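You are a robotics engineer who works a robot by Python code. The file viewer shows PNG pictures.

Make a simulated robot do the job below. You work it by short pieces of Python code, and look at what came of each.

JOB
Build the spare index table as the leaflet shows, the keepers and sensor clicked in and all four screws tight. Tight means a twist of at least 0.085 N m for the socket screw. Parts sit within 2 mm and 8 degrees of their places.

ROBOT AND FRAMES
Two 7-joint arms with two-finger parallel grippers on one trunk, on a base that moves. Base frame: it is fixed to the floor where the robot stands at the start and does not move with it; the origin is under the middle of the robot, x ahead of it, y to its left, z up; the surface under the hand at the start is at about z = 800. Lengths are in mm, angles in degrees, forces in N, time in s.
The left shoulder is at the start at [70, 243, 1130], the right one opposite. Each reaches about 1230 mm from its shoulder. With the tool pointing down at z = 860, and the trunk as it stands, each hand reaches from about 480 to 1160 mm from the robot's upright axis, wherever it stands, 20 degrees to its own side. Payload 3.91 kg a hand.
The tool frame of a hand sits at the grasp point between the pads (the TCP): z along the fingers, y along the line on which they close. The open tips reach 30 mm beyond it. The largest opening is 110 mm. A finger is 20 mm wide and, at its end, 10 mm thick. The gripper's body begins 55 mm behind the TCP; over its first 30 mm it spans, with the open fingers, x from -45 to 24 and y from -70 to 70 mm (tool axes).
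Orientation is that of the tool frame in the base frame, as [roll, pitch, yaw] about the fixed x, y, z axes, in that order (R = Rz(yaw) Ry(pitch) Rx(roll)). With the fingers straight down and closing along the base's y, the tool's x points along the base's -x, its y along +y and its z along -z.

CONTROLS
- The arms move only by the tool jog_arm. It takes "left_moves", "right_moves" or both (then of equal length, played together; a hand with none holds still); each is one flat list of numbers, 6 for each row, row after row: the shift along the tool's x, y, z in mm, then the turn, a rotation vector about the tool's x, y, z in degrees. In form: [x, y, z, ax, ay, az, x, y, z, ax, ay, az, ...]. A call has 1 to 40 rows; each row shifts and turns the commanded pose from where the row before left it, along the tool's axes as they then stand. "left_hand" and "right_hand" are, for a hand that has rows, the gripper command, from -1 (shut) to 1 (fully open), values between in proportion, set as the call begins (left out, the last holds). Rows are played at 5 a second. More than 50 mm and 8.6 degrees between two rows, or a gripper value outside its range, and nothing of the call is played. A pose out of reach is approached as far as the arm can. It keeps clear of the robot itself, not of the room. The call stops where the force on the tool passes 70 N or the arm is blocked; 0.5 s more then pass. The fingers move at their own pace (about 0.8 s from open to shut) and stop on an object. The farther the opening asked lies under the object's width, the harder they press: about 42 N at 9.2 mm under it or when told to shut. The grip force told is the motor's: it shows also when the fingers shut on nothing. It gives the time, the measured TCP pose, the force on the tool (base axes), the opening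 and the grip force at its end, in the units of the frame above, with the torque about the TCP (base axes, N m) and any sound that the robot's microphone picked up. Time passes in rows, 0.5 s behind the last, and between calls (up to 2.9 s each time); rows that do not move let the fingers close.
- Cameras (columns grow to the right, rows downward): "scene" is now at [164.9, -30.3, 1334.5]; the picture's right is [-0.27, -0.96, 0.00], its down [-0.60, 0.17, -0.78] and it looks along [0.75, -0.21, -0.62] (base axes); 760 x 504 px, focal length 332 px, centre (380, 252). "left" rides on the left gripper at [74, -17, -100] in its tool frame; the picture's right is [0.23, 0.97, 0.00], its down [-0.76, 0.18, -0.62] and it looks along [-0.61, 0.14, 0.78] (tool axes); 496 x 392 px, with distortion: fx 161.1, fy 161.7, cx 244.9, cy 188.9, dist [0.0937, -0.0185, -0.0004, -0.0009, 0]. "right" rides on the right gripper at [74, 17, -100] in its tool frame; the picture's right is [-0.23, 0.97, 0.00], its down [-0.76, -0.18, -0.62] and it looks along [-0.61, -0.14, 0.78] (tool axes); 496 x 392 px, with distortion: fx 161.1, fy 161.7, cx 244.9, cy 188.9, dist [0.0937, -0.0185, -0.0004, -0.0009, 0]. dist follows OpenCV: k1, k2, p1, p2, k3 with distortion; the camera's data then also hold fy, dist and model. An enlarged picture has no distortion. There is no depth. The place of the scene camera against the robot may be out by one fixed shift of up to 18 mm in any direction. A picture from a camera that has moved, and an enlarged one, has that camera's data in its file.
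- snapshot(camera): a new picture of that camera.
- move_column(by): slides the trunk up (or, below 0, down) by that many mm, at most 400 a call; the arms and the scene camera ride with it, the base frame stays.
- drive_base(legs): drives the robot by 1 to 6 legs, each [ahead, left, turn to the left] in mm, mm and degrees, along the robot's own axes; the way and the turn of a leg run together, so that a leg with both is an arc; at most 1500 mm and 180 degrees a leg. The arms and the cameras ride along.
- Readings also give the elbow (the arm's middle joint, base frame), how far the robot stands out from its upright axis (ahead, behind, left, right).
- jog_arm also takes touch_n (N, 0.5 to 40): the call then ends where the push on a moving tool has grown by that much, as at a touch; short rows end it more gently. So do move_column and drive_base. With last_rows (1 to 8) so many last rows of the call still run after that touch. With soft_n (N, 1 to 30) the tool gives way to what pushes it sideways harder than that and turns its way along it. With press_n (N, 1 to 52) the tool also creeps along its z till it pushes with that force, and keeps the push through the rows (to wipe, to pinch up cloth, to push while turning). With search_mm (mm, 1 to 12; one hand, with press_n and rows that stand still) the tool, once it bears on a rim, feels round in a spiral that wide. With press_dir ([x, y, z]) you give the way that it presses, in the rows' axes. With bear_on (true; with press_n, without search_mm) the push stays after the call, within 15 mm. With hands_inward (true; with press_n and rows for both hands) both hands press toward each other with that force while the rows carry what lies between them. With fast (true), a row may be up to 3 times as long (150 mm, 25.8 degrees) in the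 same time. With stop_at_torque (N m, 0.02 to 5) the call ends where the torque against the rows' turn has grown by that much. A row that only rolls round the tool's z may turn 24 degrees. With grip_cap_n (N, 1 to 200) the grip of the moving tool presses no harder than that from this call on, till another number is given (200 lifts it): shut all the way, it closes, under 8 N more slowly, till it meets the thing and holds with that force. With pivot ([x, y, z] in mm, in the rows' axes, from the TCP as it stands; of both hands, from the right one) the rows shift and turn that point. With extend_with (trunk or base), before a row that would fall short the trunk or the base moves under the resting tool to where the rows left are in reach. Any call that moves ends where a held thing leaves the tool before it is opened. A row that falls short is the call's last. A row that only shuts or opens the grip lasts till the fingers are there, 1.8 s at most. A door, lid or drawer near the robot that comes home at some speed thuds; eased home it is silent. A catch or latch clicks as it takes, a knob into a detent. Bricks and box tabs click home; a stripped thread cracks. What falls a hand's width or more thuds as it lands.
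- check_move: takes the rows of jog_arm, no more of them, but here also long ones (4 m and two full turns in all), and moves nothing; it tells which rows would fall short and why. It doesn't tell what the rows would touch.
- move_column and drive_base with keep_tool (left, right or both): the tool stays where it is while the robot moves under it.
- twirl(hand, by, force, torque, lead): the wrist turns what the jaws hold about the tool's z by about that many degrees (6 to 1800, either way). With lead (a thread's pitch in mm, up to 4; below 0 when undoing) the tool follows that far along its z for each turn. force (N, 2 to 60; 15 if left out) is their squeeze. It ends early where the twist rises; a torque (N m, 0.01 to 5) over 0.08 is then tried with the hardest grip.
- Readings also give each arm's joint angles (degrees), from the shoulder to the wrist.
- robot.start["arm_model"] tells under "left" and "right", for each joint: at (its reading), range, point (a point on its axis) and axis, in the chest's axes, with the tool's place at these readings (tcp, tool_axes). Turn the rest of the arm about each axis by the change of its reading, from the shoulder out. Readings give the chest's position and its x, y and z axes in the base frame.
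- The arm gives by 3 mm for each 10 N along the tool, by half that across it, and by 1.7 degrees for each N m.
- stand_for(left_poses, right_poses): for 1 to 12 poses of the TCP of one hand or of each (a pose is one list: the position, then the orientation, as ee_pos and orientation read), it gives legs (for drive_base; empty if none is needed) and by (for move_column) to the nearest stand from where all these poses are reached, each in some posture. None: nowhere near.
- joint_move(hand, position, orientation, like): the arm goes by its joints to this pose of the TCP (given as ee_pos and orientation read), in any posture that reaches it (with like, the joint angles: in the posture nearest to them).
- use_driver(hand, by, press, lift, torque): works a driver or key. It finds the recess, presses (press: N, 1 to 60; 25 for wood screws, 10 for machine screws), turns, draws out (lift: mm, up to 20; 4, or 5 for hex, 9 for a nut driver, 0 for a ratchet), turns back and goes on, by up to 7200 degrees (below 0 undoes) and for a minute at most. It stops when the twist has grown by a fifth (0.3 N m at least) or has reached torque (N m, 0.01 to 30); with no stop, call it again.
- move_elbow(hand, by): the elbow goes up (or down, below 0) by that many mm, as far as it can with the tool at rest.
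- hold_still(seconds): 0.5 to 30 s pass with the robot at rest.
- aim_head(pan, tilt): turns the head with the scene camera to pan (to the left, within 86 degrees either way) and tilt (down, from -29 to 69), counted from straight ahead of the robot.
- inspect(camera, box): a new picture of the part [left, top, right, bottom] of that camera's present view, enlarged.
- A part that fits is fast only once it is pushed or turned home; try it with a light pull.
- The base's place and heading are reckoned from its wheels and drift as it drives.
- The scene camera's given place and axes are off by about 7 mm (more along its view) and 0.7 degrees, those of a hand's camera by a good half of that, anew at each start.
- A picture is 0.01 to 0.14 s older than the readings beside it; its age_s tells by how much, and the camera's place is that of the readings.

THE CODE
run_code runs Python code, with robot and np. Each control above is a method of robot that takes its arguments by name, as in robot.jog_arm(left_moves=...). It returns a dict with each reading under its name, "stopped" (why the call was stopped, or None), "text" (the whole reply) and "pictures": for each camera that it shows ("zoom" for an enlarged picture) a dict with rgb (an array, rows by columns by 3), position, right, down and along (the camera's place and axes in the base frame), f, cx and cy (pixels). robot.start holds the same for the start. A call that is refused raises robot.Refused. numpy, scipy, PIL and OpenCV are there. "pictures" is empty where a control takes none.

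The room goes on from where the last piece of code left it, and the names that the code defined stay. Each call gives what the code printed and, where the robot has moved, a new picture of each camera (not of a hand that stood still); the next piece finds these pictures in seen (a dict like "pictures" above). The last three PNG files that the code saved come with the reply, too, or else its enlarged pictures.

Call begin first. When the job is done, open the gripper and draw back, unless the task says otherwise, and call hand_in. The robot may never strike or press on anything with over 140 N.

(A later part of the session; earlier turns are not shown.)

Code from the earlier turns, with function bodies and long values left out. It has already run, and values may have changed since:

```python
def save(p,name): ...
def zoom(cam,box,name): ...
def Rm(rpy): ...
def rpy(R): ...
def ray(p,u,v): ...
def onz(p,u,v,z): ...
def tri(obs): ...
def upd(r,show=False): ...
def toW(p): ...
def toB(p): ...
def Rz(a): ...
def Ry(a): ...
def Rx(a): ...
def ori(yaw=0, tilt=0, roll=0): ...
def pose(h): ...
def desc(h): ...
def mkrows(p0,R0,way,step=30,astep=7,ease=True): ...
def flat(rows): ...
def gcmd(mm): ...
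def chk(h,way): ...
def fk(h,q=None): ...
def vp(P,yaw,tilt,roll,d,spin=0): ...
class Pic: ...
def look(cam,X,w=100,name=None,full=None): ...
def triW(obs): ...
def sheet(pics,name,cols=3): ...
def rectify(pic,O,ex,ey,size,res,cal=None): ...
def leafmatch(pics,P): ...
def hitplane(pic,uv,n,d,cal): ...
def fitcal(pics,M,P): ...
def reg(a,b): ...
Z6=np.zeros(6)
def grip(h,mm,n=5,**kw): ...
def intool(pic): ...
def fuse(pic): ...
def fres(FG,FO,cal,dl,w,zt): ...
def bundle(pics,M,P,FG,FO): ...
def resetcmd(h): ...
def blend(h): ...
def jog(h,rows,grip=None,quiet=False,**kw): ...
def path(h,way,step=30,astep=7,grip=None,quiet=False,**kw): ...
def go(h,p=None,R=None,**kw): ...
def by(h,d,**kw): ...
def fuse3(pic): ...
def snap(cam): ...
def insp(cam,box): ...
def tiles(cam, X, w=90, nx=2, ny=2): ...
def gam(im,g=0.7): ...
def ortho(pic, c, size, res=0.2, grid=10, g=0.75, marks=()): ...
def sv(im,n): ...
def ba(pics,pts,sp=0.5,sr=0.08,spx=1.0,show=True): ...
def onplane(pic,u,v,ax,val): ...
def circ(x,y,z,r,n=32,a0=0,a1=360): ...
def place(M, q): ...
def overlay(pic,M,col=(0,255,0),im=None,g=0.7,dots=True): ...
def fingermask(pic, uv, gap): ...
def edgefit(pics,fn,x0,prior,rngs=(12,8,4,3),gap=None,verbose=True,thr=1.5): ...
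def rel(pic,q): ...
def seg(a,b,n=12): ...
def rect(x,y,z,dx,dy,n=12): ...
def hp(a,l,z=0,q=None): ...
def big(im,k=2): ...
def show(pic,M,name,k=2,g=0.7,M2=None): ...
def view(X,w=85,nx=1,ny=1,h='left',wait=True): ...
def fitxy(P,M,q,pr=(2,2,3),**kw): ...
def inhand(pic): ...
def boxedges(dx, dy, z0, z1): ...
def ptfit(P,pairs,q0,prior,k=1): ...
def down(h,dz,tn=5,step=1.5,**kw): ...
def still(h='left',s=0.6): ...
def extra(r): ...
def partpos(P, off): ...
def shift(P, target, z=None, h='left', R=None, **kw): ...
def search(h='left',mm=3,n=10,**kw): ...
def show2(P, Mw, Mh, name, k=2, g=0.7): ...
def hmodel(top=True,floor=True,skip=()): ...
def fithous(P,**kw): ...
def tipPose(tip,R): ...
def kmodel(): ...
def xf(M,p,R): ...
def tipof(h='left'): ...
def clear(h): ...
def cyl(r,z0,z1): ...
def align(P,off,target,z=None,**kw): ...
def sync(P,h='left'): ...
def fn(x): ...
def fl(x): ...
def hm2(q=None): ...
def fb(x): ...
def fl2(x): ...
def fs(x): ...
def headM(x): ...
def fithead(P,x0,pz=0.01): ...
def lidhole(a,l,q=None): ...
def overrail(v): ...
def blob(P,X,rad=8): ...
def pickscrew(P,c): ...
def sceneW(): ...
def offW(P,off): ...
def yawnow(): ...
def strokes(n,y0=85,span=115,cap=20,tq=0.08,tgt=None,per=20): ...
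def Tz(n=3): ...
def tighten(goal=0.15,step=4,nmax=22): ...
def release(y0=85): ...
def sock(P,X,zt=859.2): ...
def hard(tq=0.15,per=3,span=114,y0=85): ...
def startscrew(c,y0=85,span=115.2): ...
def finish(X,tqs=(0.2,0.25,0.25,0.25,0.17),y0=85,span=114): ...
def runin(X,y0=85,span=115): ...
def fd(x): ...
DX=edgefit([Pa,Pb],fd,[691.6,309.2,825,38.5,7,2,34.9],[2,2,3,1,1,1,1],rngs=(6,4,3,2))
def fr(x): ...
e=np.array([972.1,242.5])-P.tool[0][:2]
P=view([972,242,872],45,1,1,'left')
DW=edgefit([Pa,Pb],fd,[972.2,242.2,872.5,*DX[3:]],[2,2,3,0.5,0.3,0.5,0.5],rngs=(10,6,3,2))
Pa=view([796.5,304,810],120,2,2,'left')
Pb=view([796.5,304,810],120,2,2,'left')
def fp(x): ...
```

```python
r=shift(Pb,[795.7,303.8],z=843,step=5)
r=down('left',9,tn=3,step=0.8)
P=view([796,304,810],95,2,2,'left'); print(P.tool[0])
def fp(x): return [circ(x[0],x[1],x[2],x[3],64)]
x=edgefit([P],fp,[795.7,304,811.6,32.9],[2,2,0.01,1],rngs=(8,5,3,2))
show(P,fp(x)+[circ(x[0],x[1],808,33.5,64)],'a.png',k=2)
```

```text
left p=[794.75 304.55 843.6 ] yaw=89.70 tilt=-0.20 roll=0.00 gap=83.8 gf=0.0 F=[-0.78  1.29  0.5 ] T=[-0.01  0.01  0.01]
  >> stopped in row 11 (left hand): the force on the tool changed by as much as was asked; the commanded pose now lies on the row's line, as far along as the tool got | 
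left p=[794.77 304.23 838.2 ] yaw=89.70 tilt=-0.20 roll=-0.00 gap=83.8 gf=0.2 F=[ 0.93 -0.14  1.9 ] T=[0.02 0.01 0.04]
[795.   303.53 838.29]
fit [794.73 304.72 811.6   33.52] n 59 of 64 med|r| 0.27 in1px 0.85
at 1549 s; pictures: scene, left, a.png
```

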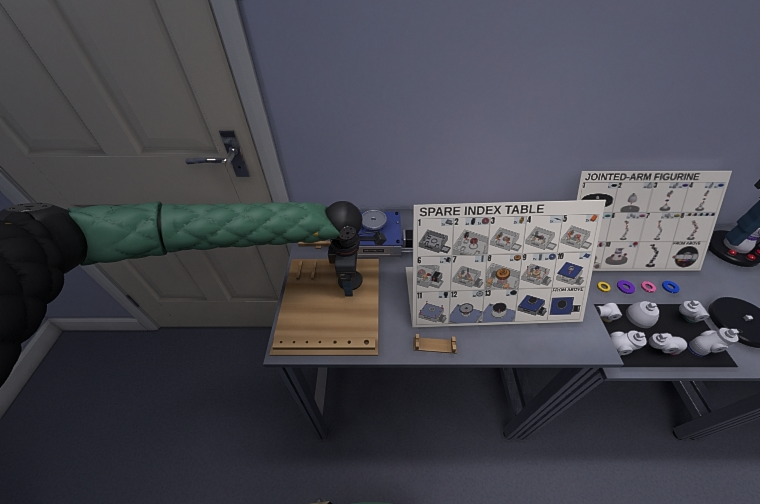

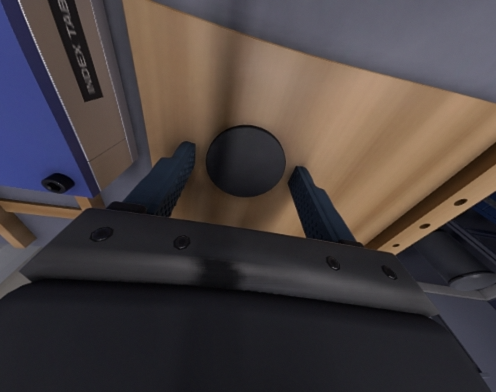

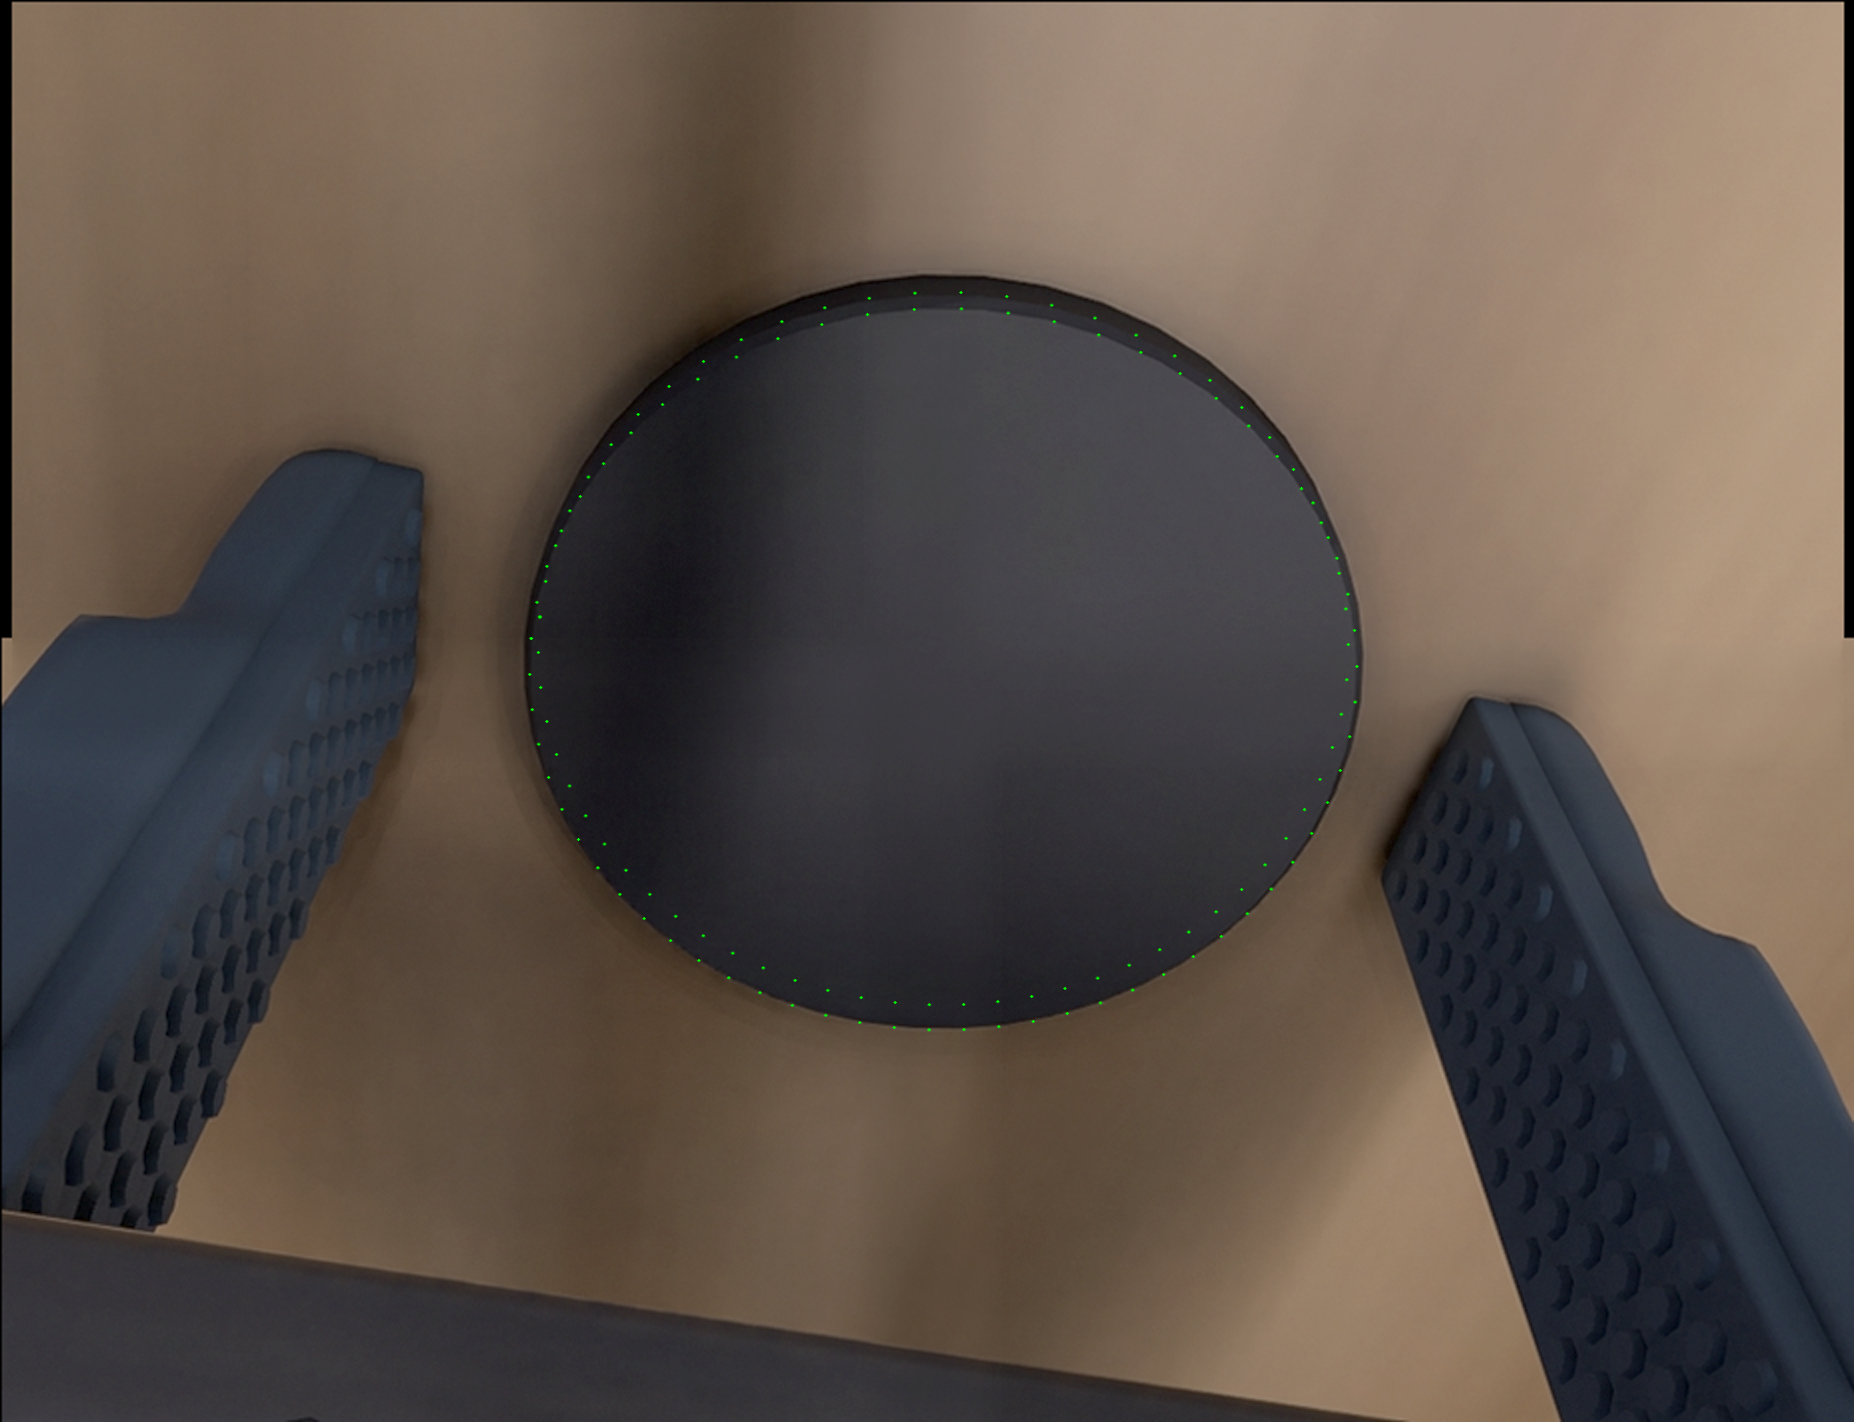

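```python
r=by('left',[0.0,0.2,1.6])
P=view([796,304,810],95,1,1,'left'); print(P.tool[0])
if P.tool[0][2]<839.2:
    r=by('left',[0,0,839.7-P.tool[0][2]]); P=view([796,304,810],95,1,1,'left'); print(P.tool[0])
ZG=P.tool[0][2]
r=jog('left',[Z6]*8,-1,grip_cap_n=25)
P=view([796,304,810],95,1,1,'left'); print(P.tool[0]); ZG=P.tool[0][2]
r=by('left',[0,0,8],step=2)
Pp=view(tipof('left'),95,2,2,'left'); print(Pp.tool[0])
Hp=inhand(Pp)
PH=edgefit([Hp],fp,[0,0,813.4-ZG,33.0],[2,2,0.01,1],rngs=(8,5,3,2))
show(Hp,fp(PH),'a.png',k=1.5)
```

```text
left p=[795.43 302.99 839.1 ] yaw=89.90 tilt=-0.30 roll=-0.00 gap=83.8 gf=0.1 F=[ 0.71 -0.13 -0.5 ] T=[ 0.   -0.01 -0.01]
[795.84 303.28 839.78]
left p=[795.35 303.17 839.4 ] yaw=89.70 tilt=0.10 roll=0.10 gap=65.0 gf=25.1 F=[0.73 0.32 1.6 ] T=[-0.05 -0.04 -0.03]
[795.44 303.38 839.79]
left p=[795.81 304.36 846.3 ] yaw=89.90 tilt=-0.00 roll=0.20 gap=65.0 gf=25.0 F=[-0.23  0.77 -1.  ] T=[ 0.01  0.03 -0.01]
[795.44 303.56 846.98]
fit [ -0.29  -0.05 -26.39  32.96] n 63 of 64 med|r| 0.35 in1px 0.89
at 1555 s; pictures: scene, left, a.png
```

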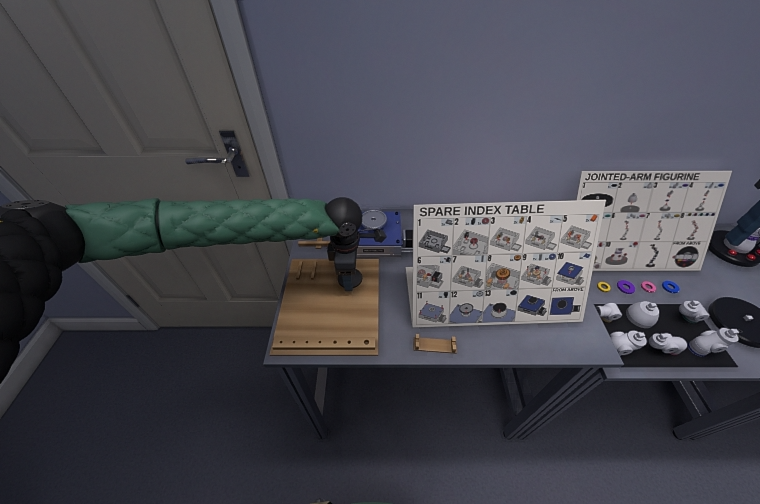

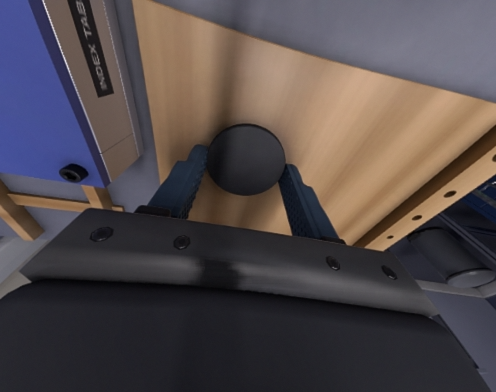

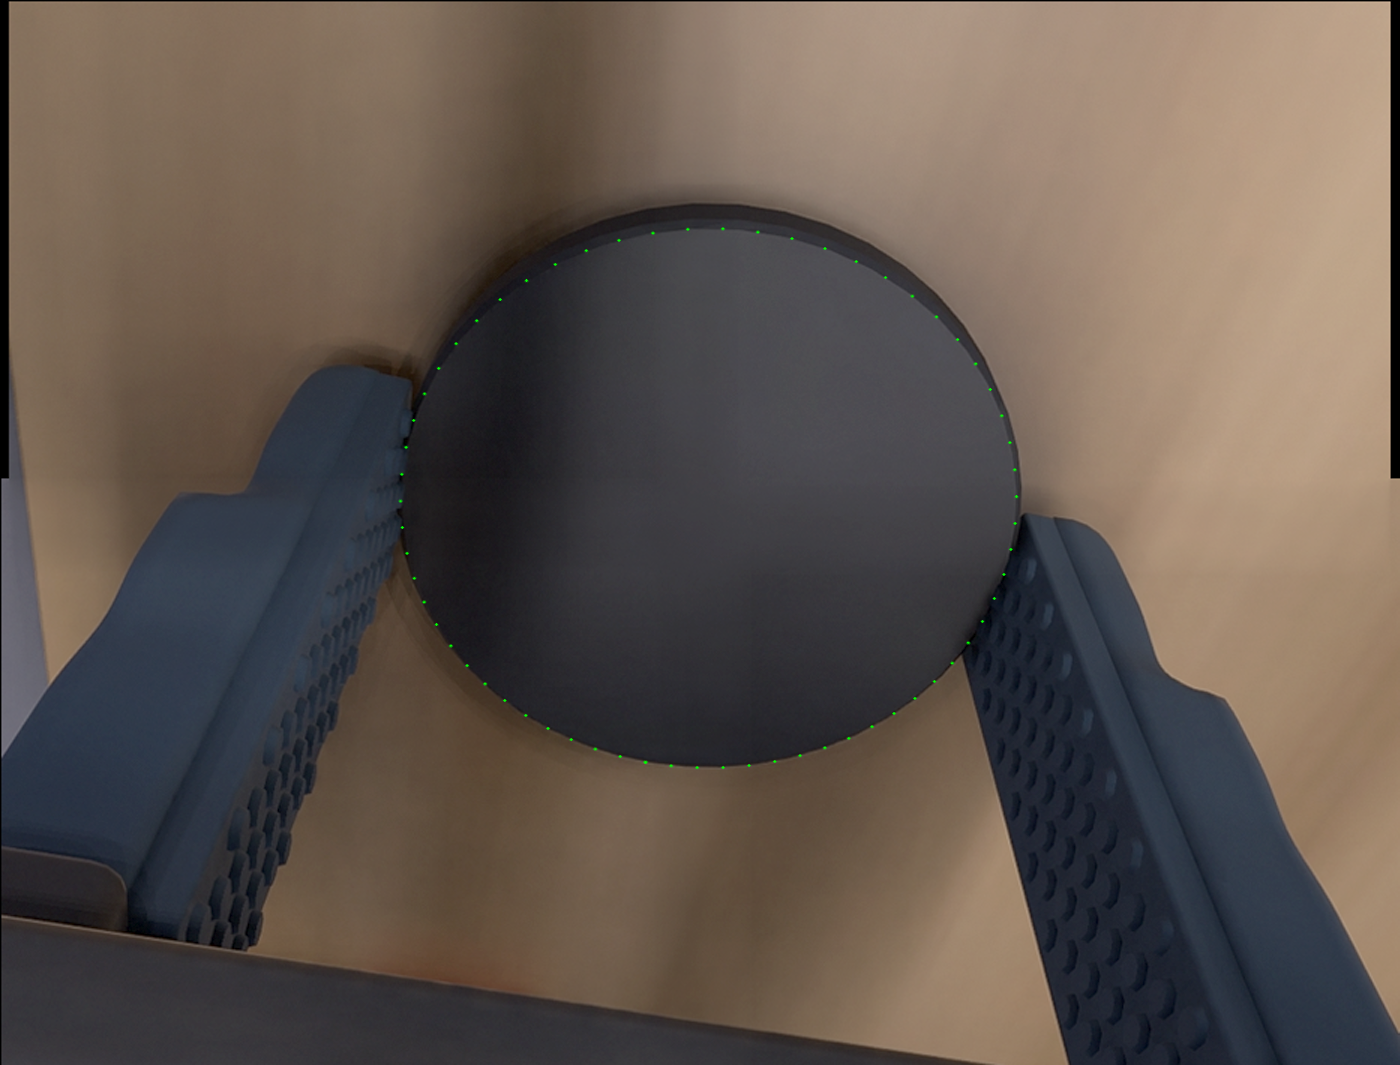

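```python
sync(Pp)
r=path('left',[([796,304,922],ori(90,0,0))],step=8)
r=path('left',[([900,290,922],ori(90,0,0)),([972.4,242.8,922],ori(90,0,0))],step=10)
r=down('left',12,tn=3,step=2)
def padcheck(name='a.png'):
    P=view([972.4,242.5,876],100,2,2,'left'); print(P.tool[0])
    H=inhand(P)
    ph=edgefit([H],fp,PH,[2,2,0.01,0.05],rngs=(6,4,3,2))
    fo=lambda x:[circ(x[0],x[1],x[2],x[3],72,180,360)]
    f2=lambda x:[circ(x[0],x[1],x[2],x[3],96)]
    d=edgefit([P],f2,[972.5,242.2,873.6,38.3],[2,2,0.01,0.3],rngs=(12,6,3,2))
    pc=P.tool[0][:2]+offW(P,ph[:2]); print('pad',pc,'disc',d[:2],'err',d[:2]-pc)
    show2(P,f2(d),fp(ph),name,k=2)
    return P,d[:2]-pc
P,e=padcheck()
```

```text
left p=[795.91 303.64 923.8 ] yaw=90.20 tilt=0.10 roll=0.20 gap=65.0 gf=24.6 F=[0.05 0.13 0.2 ] T=[0.01 0.03 0.02]
left p=[974.07 243.54 922.2 ] yaw=90.20 tilt=0.20 roll=-0.10 gap=65.0 gf=24.9 F=[ 0.02 -1.3  -0.9 ] T=[0.01 0.01 0.03]
left p=[971.33 243.32 910.3 ] yaw=90.20 tilt=0.20 roll=-0.10 gap=65.0 gf=24.9 F=[0.09 0.04 0.  ] T=[-0.01 -0.03  0.01]
[972.27 243.07 910.21]
fit [ -0.28  -0.01 -26.39  32.96] n 62 of 64 med|r| 0.28 in1px 0.84
fit [973.28 242.24 873.6   38.32] n 46 of 96 med|r| 0.21 in1px 0.91
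pad [972.28 242.8 ] disc [973.28 242.24] err [ 1.   -0.55]
at 1565 s; pictures: scene, left, a.png
```

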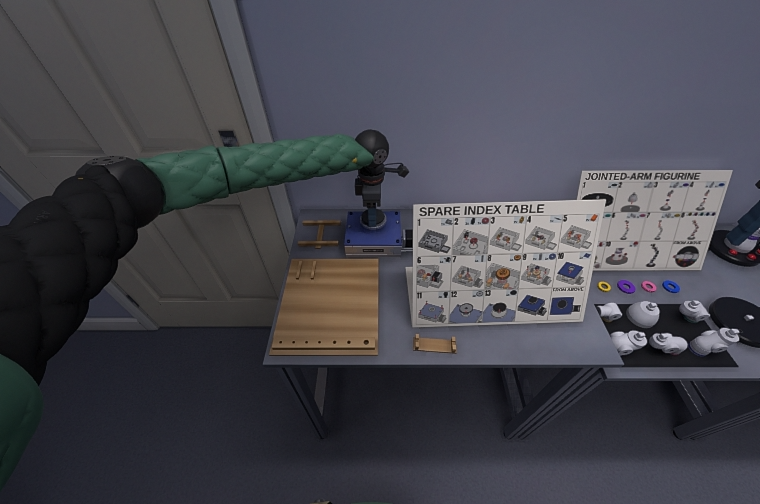

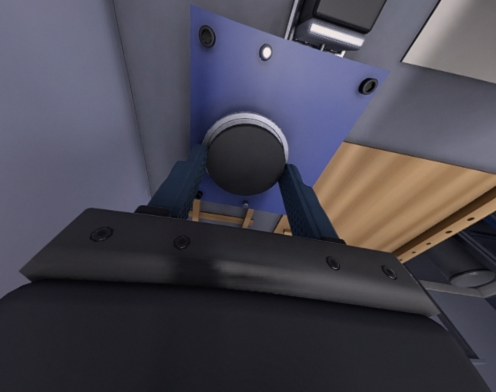

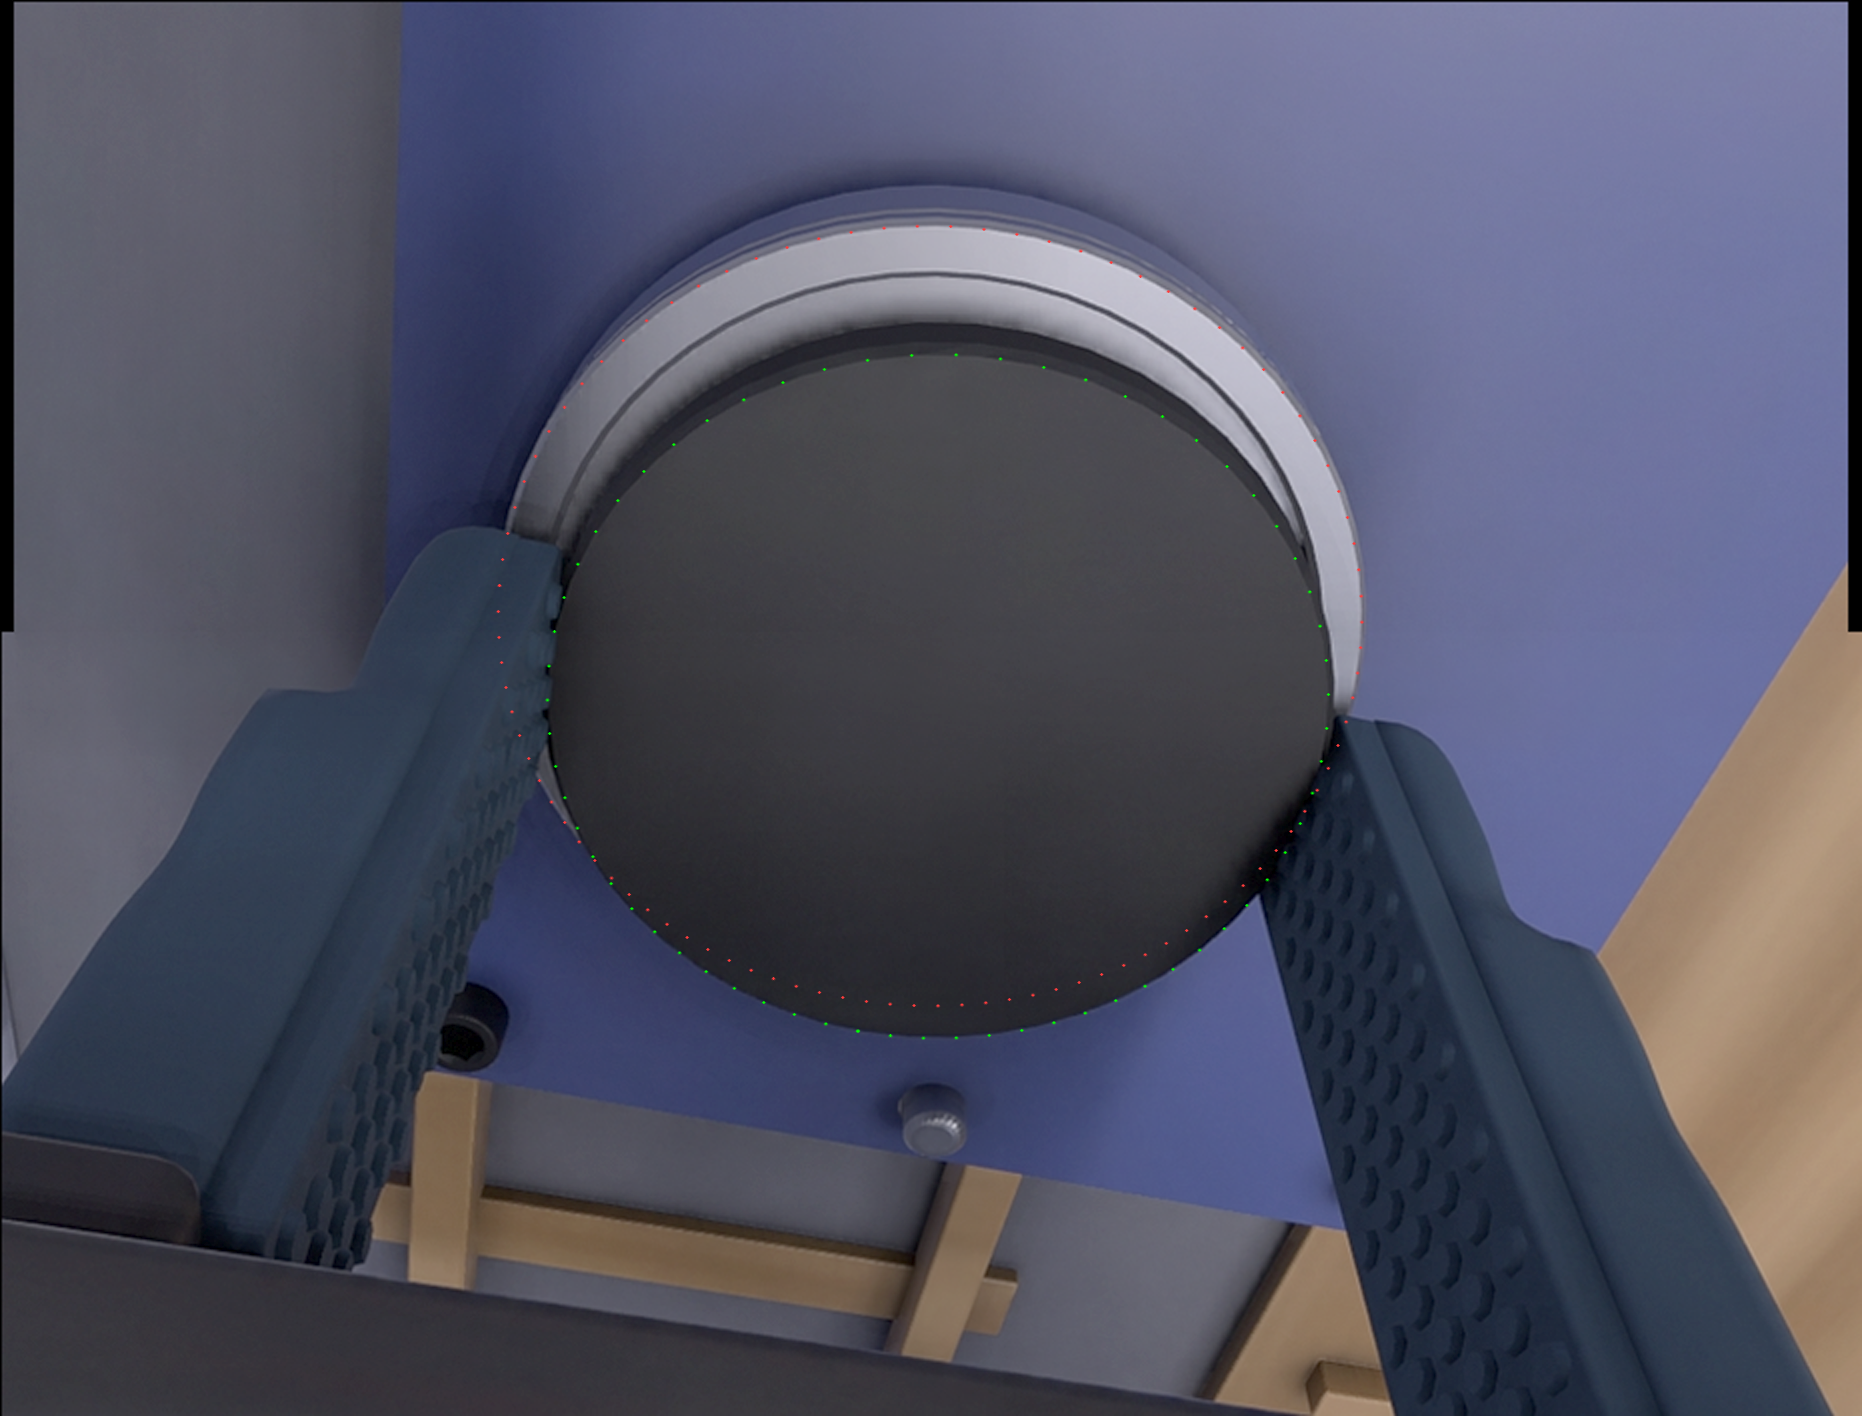

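```python
r=by('left',[0.8,-0.6,-3.7],step=1.5)
P,e=padcheck()
```

```text
left p=[973.21 242.51 906.9 ] yaw=90.20 tilt=0.20 roll=-0.10 gap=65.0 gf=24.9 F=[ 0.57 -0.3   0.7 ] T=[-0.01  0.01 -0.03]
[973.75 242.27 906.8 ]
fit [ -0.29  -0.01 -26.39  32.95] n 63 of 64 med|r| 0.27 in1px 0.84
fit [973.3  242.43 873.6   38.32] n 69 of 96 med|r| 0.20 in1px 0.88
pad [973.76 241.98] disc [973.3  242.43] err [-0.46  0.46]
at 1566 s; pictures: scene, left, a.png
```

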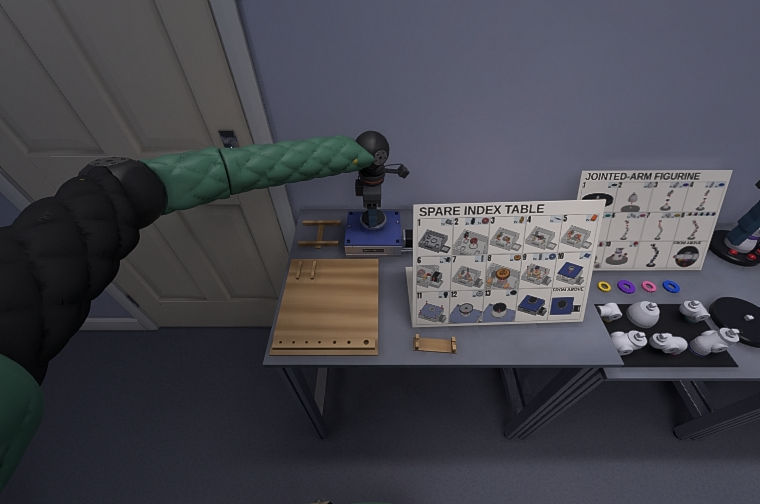

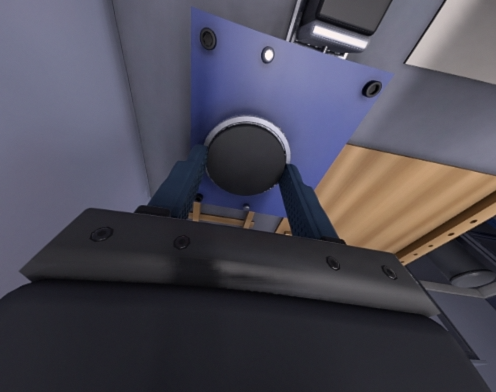

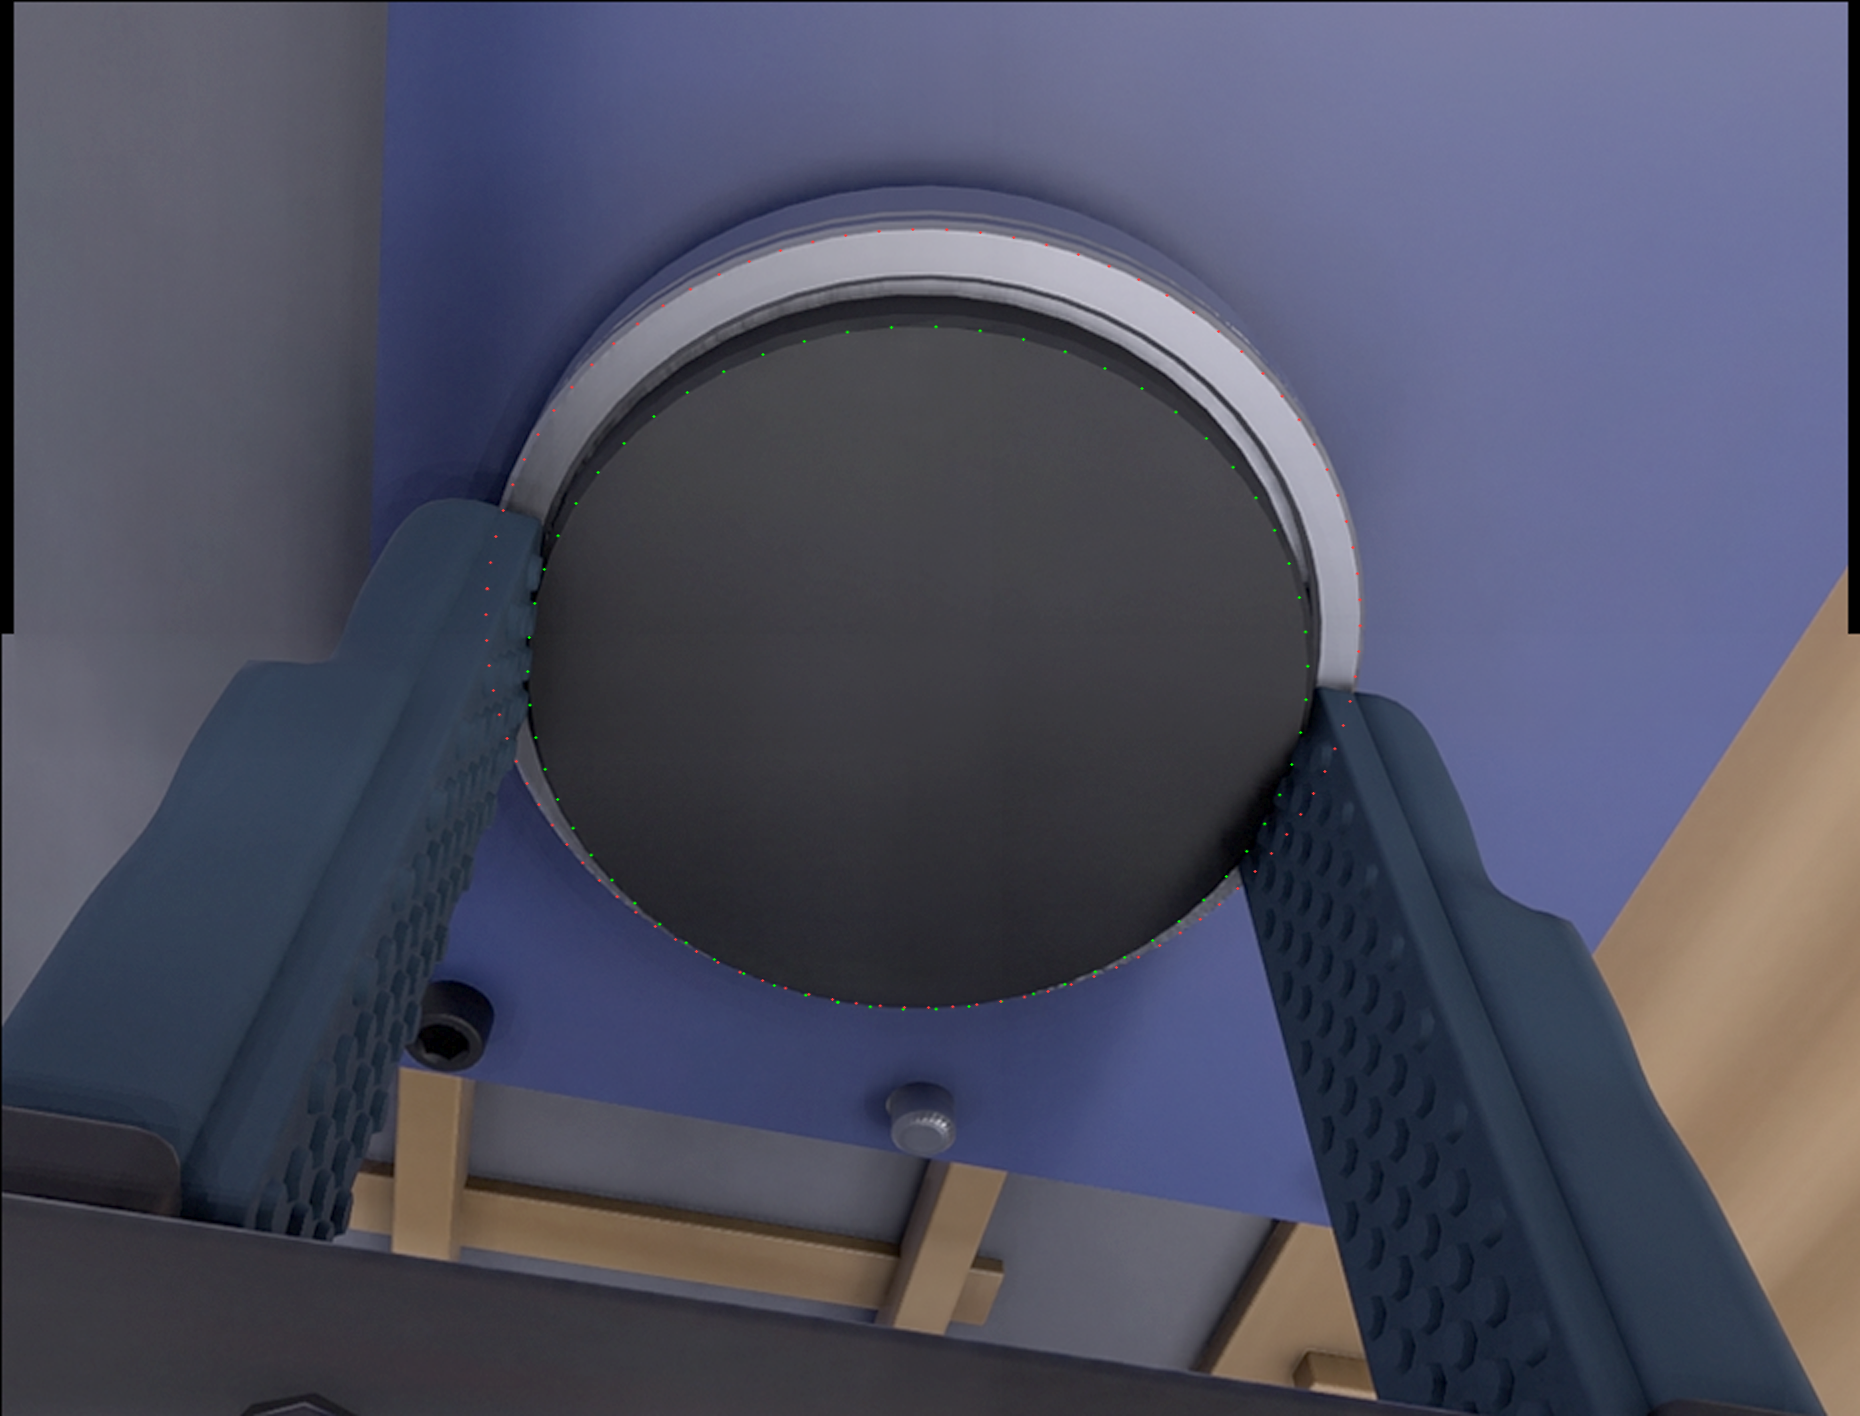

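```python
r=by('left',[-0.45,0.3,-0.8],step=1.5)
r=down('left',6,tn=3,step=0.5)
P,e=padcheck()
```

```text
left p=[973.25 242.41 907.1 ] yaw=90.20 tilt=0.20 roll=-0.10 gap=65.0 gf=25.1 F=[ 0.45 -0.78 -0.1 ] T=[-0.03  0.02  0.02]
  >> stopped in row 8 (left hand): the force on the tool changed by as much as was asked; the commanded pose now lies on the row's line, as far along as the tool got | 
left p=[973.64 242.26 903.2 ] yaw=90.20 tilt=0.20 roll=-0.10 gap=65.0 gf=25.1 F=[ 0.11  0.49 -0.5 ] T=[-0.    0.05 -0.01]
[973.35 242.18 903.93]
fit [ -0.29  -0.01 -26.39  32.96] n 63 of 64 med|r| 0.28 in1px 0.84
fit [973.31 240.73 873.6   37.45] n 59 of 96 med|r| 0.53 in1px 0.73
pad [973.36 241.89] disc [973.31 240.73] err [-0.05 -1.16]
at 1569 s; pictures: scene, a.png
```

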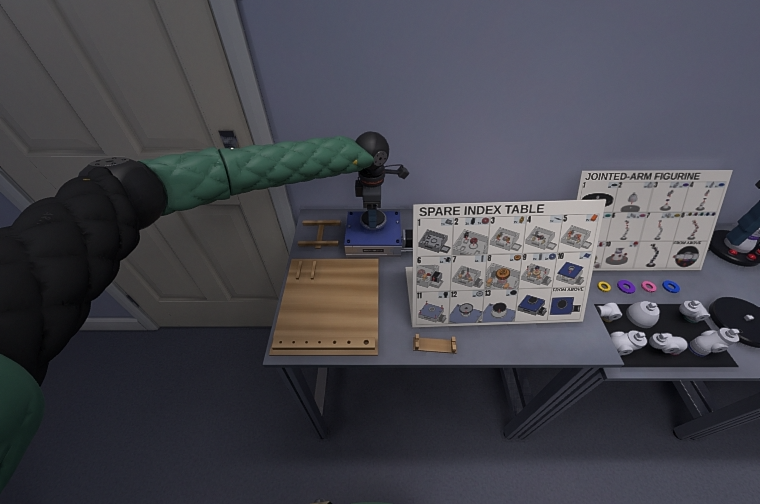

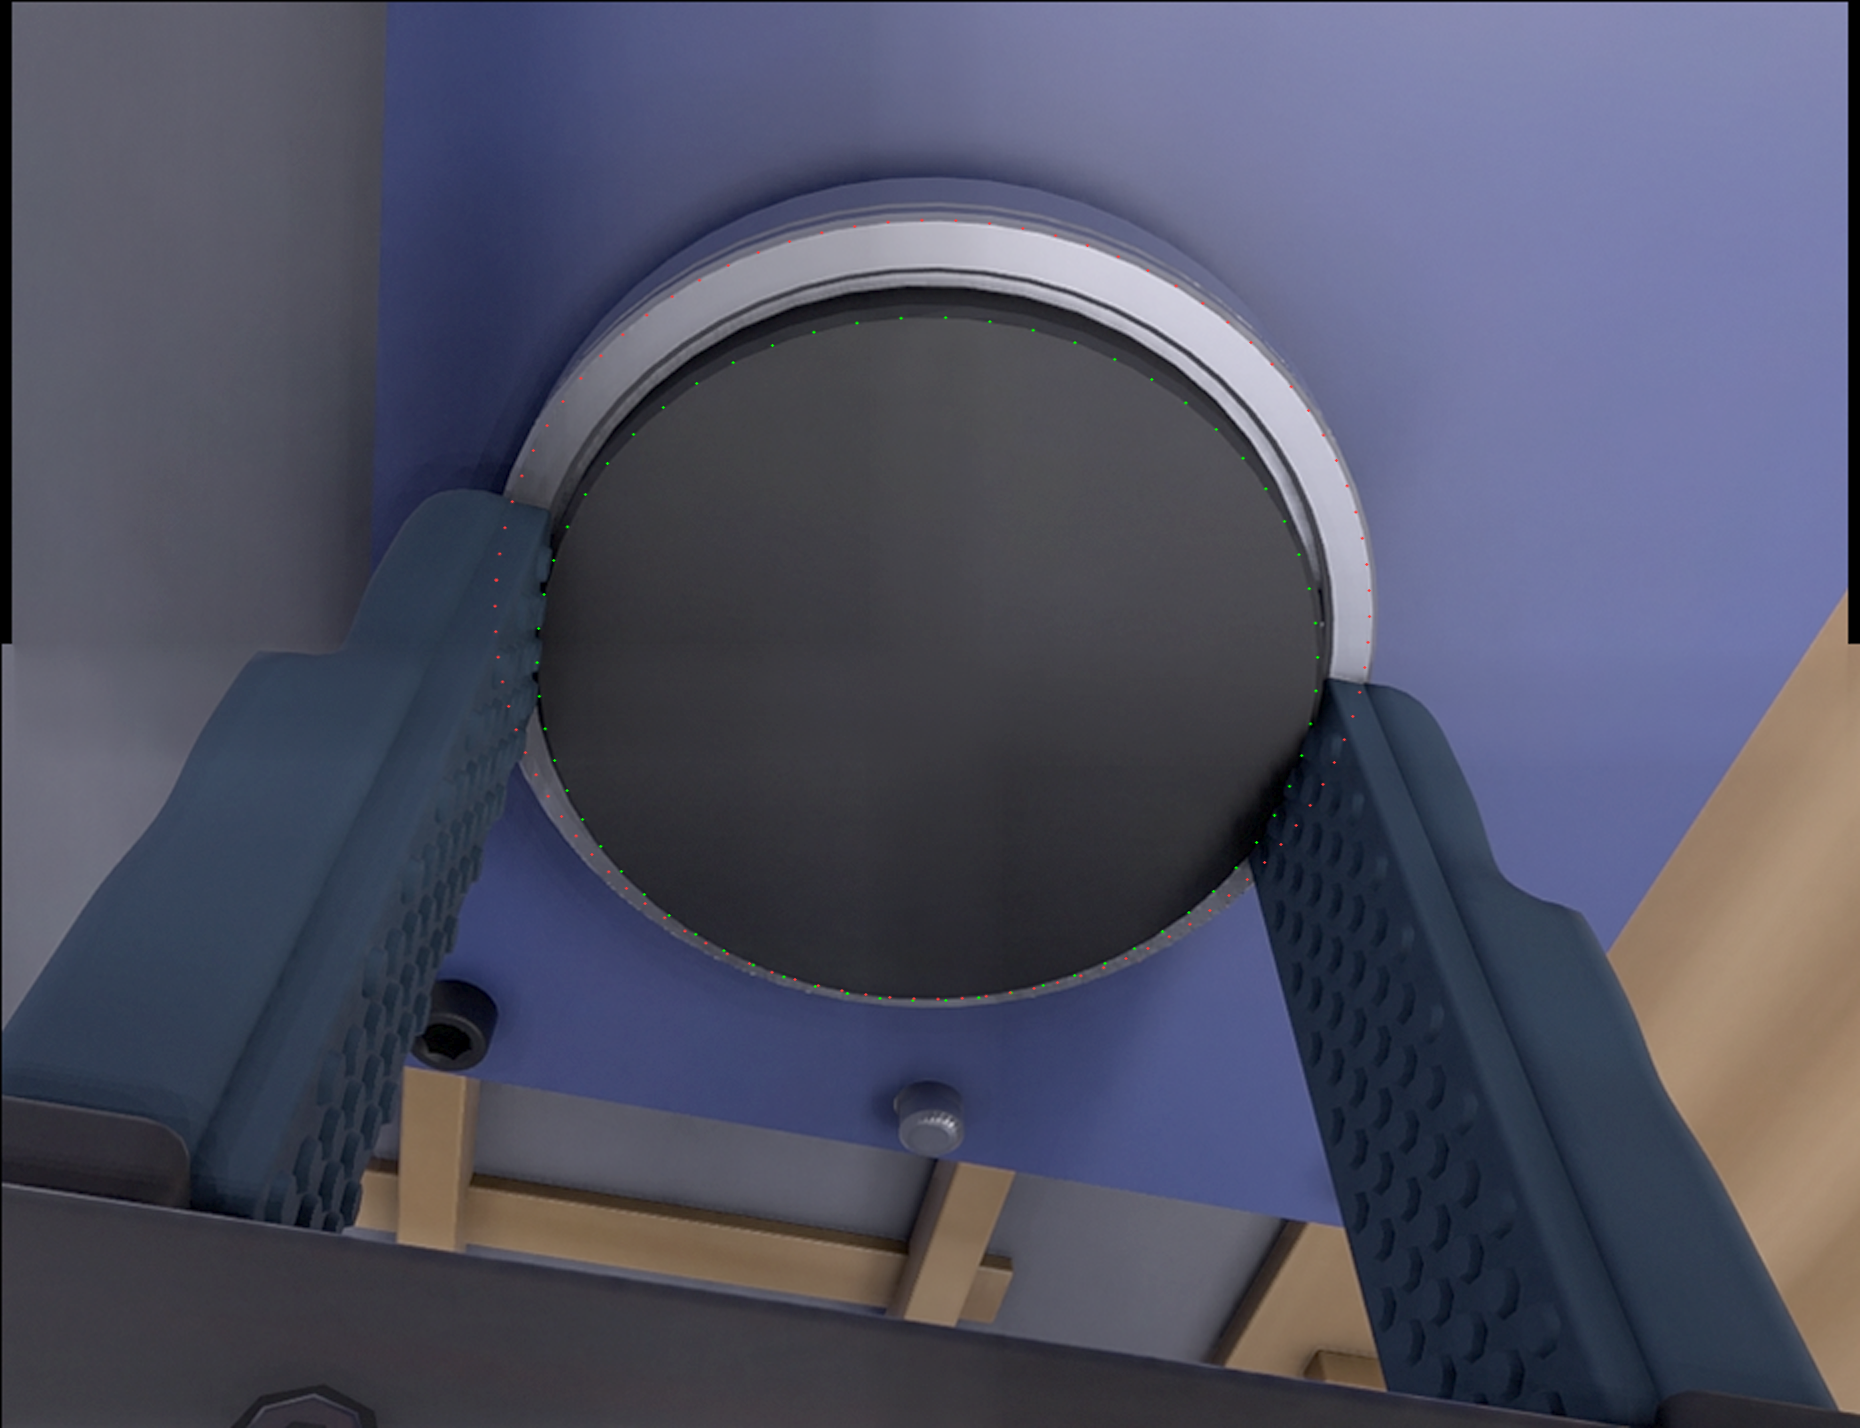

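```python
r=jog('left',[Z6]*5,gcmd(82))
P0=view([972.4,242.5,876],100,2,2,'left'); print(P0.tool[0])
r=by('left',[0,0,22],step=5)
r=by('left',[0,45,5],step=12)
P1=view([972.4,242.5,876],105,2,2,'left'); print(P1.tool[0])
sv(big(gam(P0.rgb,0.7),1.5) if False else gam(P0.rgb,0.7),'a.png'); sv(gam(P1.rgb,0.7),'b.png')
z=robot.inspect(camera='scene',box=[350,200,398,232])['pictures']['zoom']['rgb']
sv(gam(z,0.6),'c.png')
```

```text
left p=[973.74 242.3  902.7 ] yaw=90.20 tilt=0.20 roll=-0.10 gap=81.9 gf=0.0 F=[-0.73 -0.32 -0.1 ] T=[-0.01 -0.04 -0.01]
[973.58 242.8  903.35]
left p=[972.84 243.11 925.1 ] yaw=90.20 tilt=0.20 roll=-0.10 gap=81.9 gf=0.0 F=[ 0.22 -0.01 -0.7 ] T=[0.01 0.01 0.01]
left p=[970.38 287.21 930.8 ] yaw=90.20 tilt=0.20 roll=-0.10 gap=81.9 gf=0.1 F=[ 0.69 -0.57 -0.1 ] T=[ 0.   -0.01  0.01]
[972.1  286.93 930.47]
at 1574 s; pictures: scene, left, a.png, b.png, c.png
```

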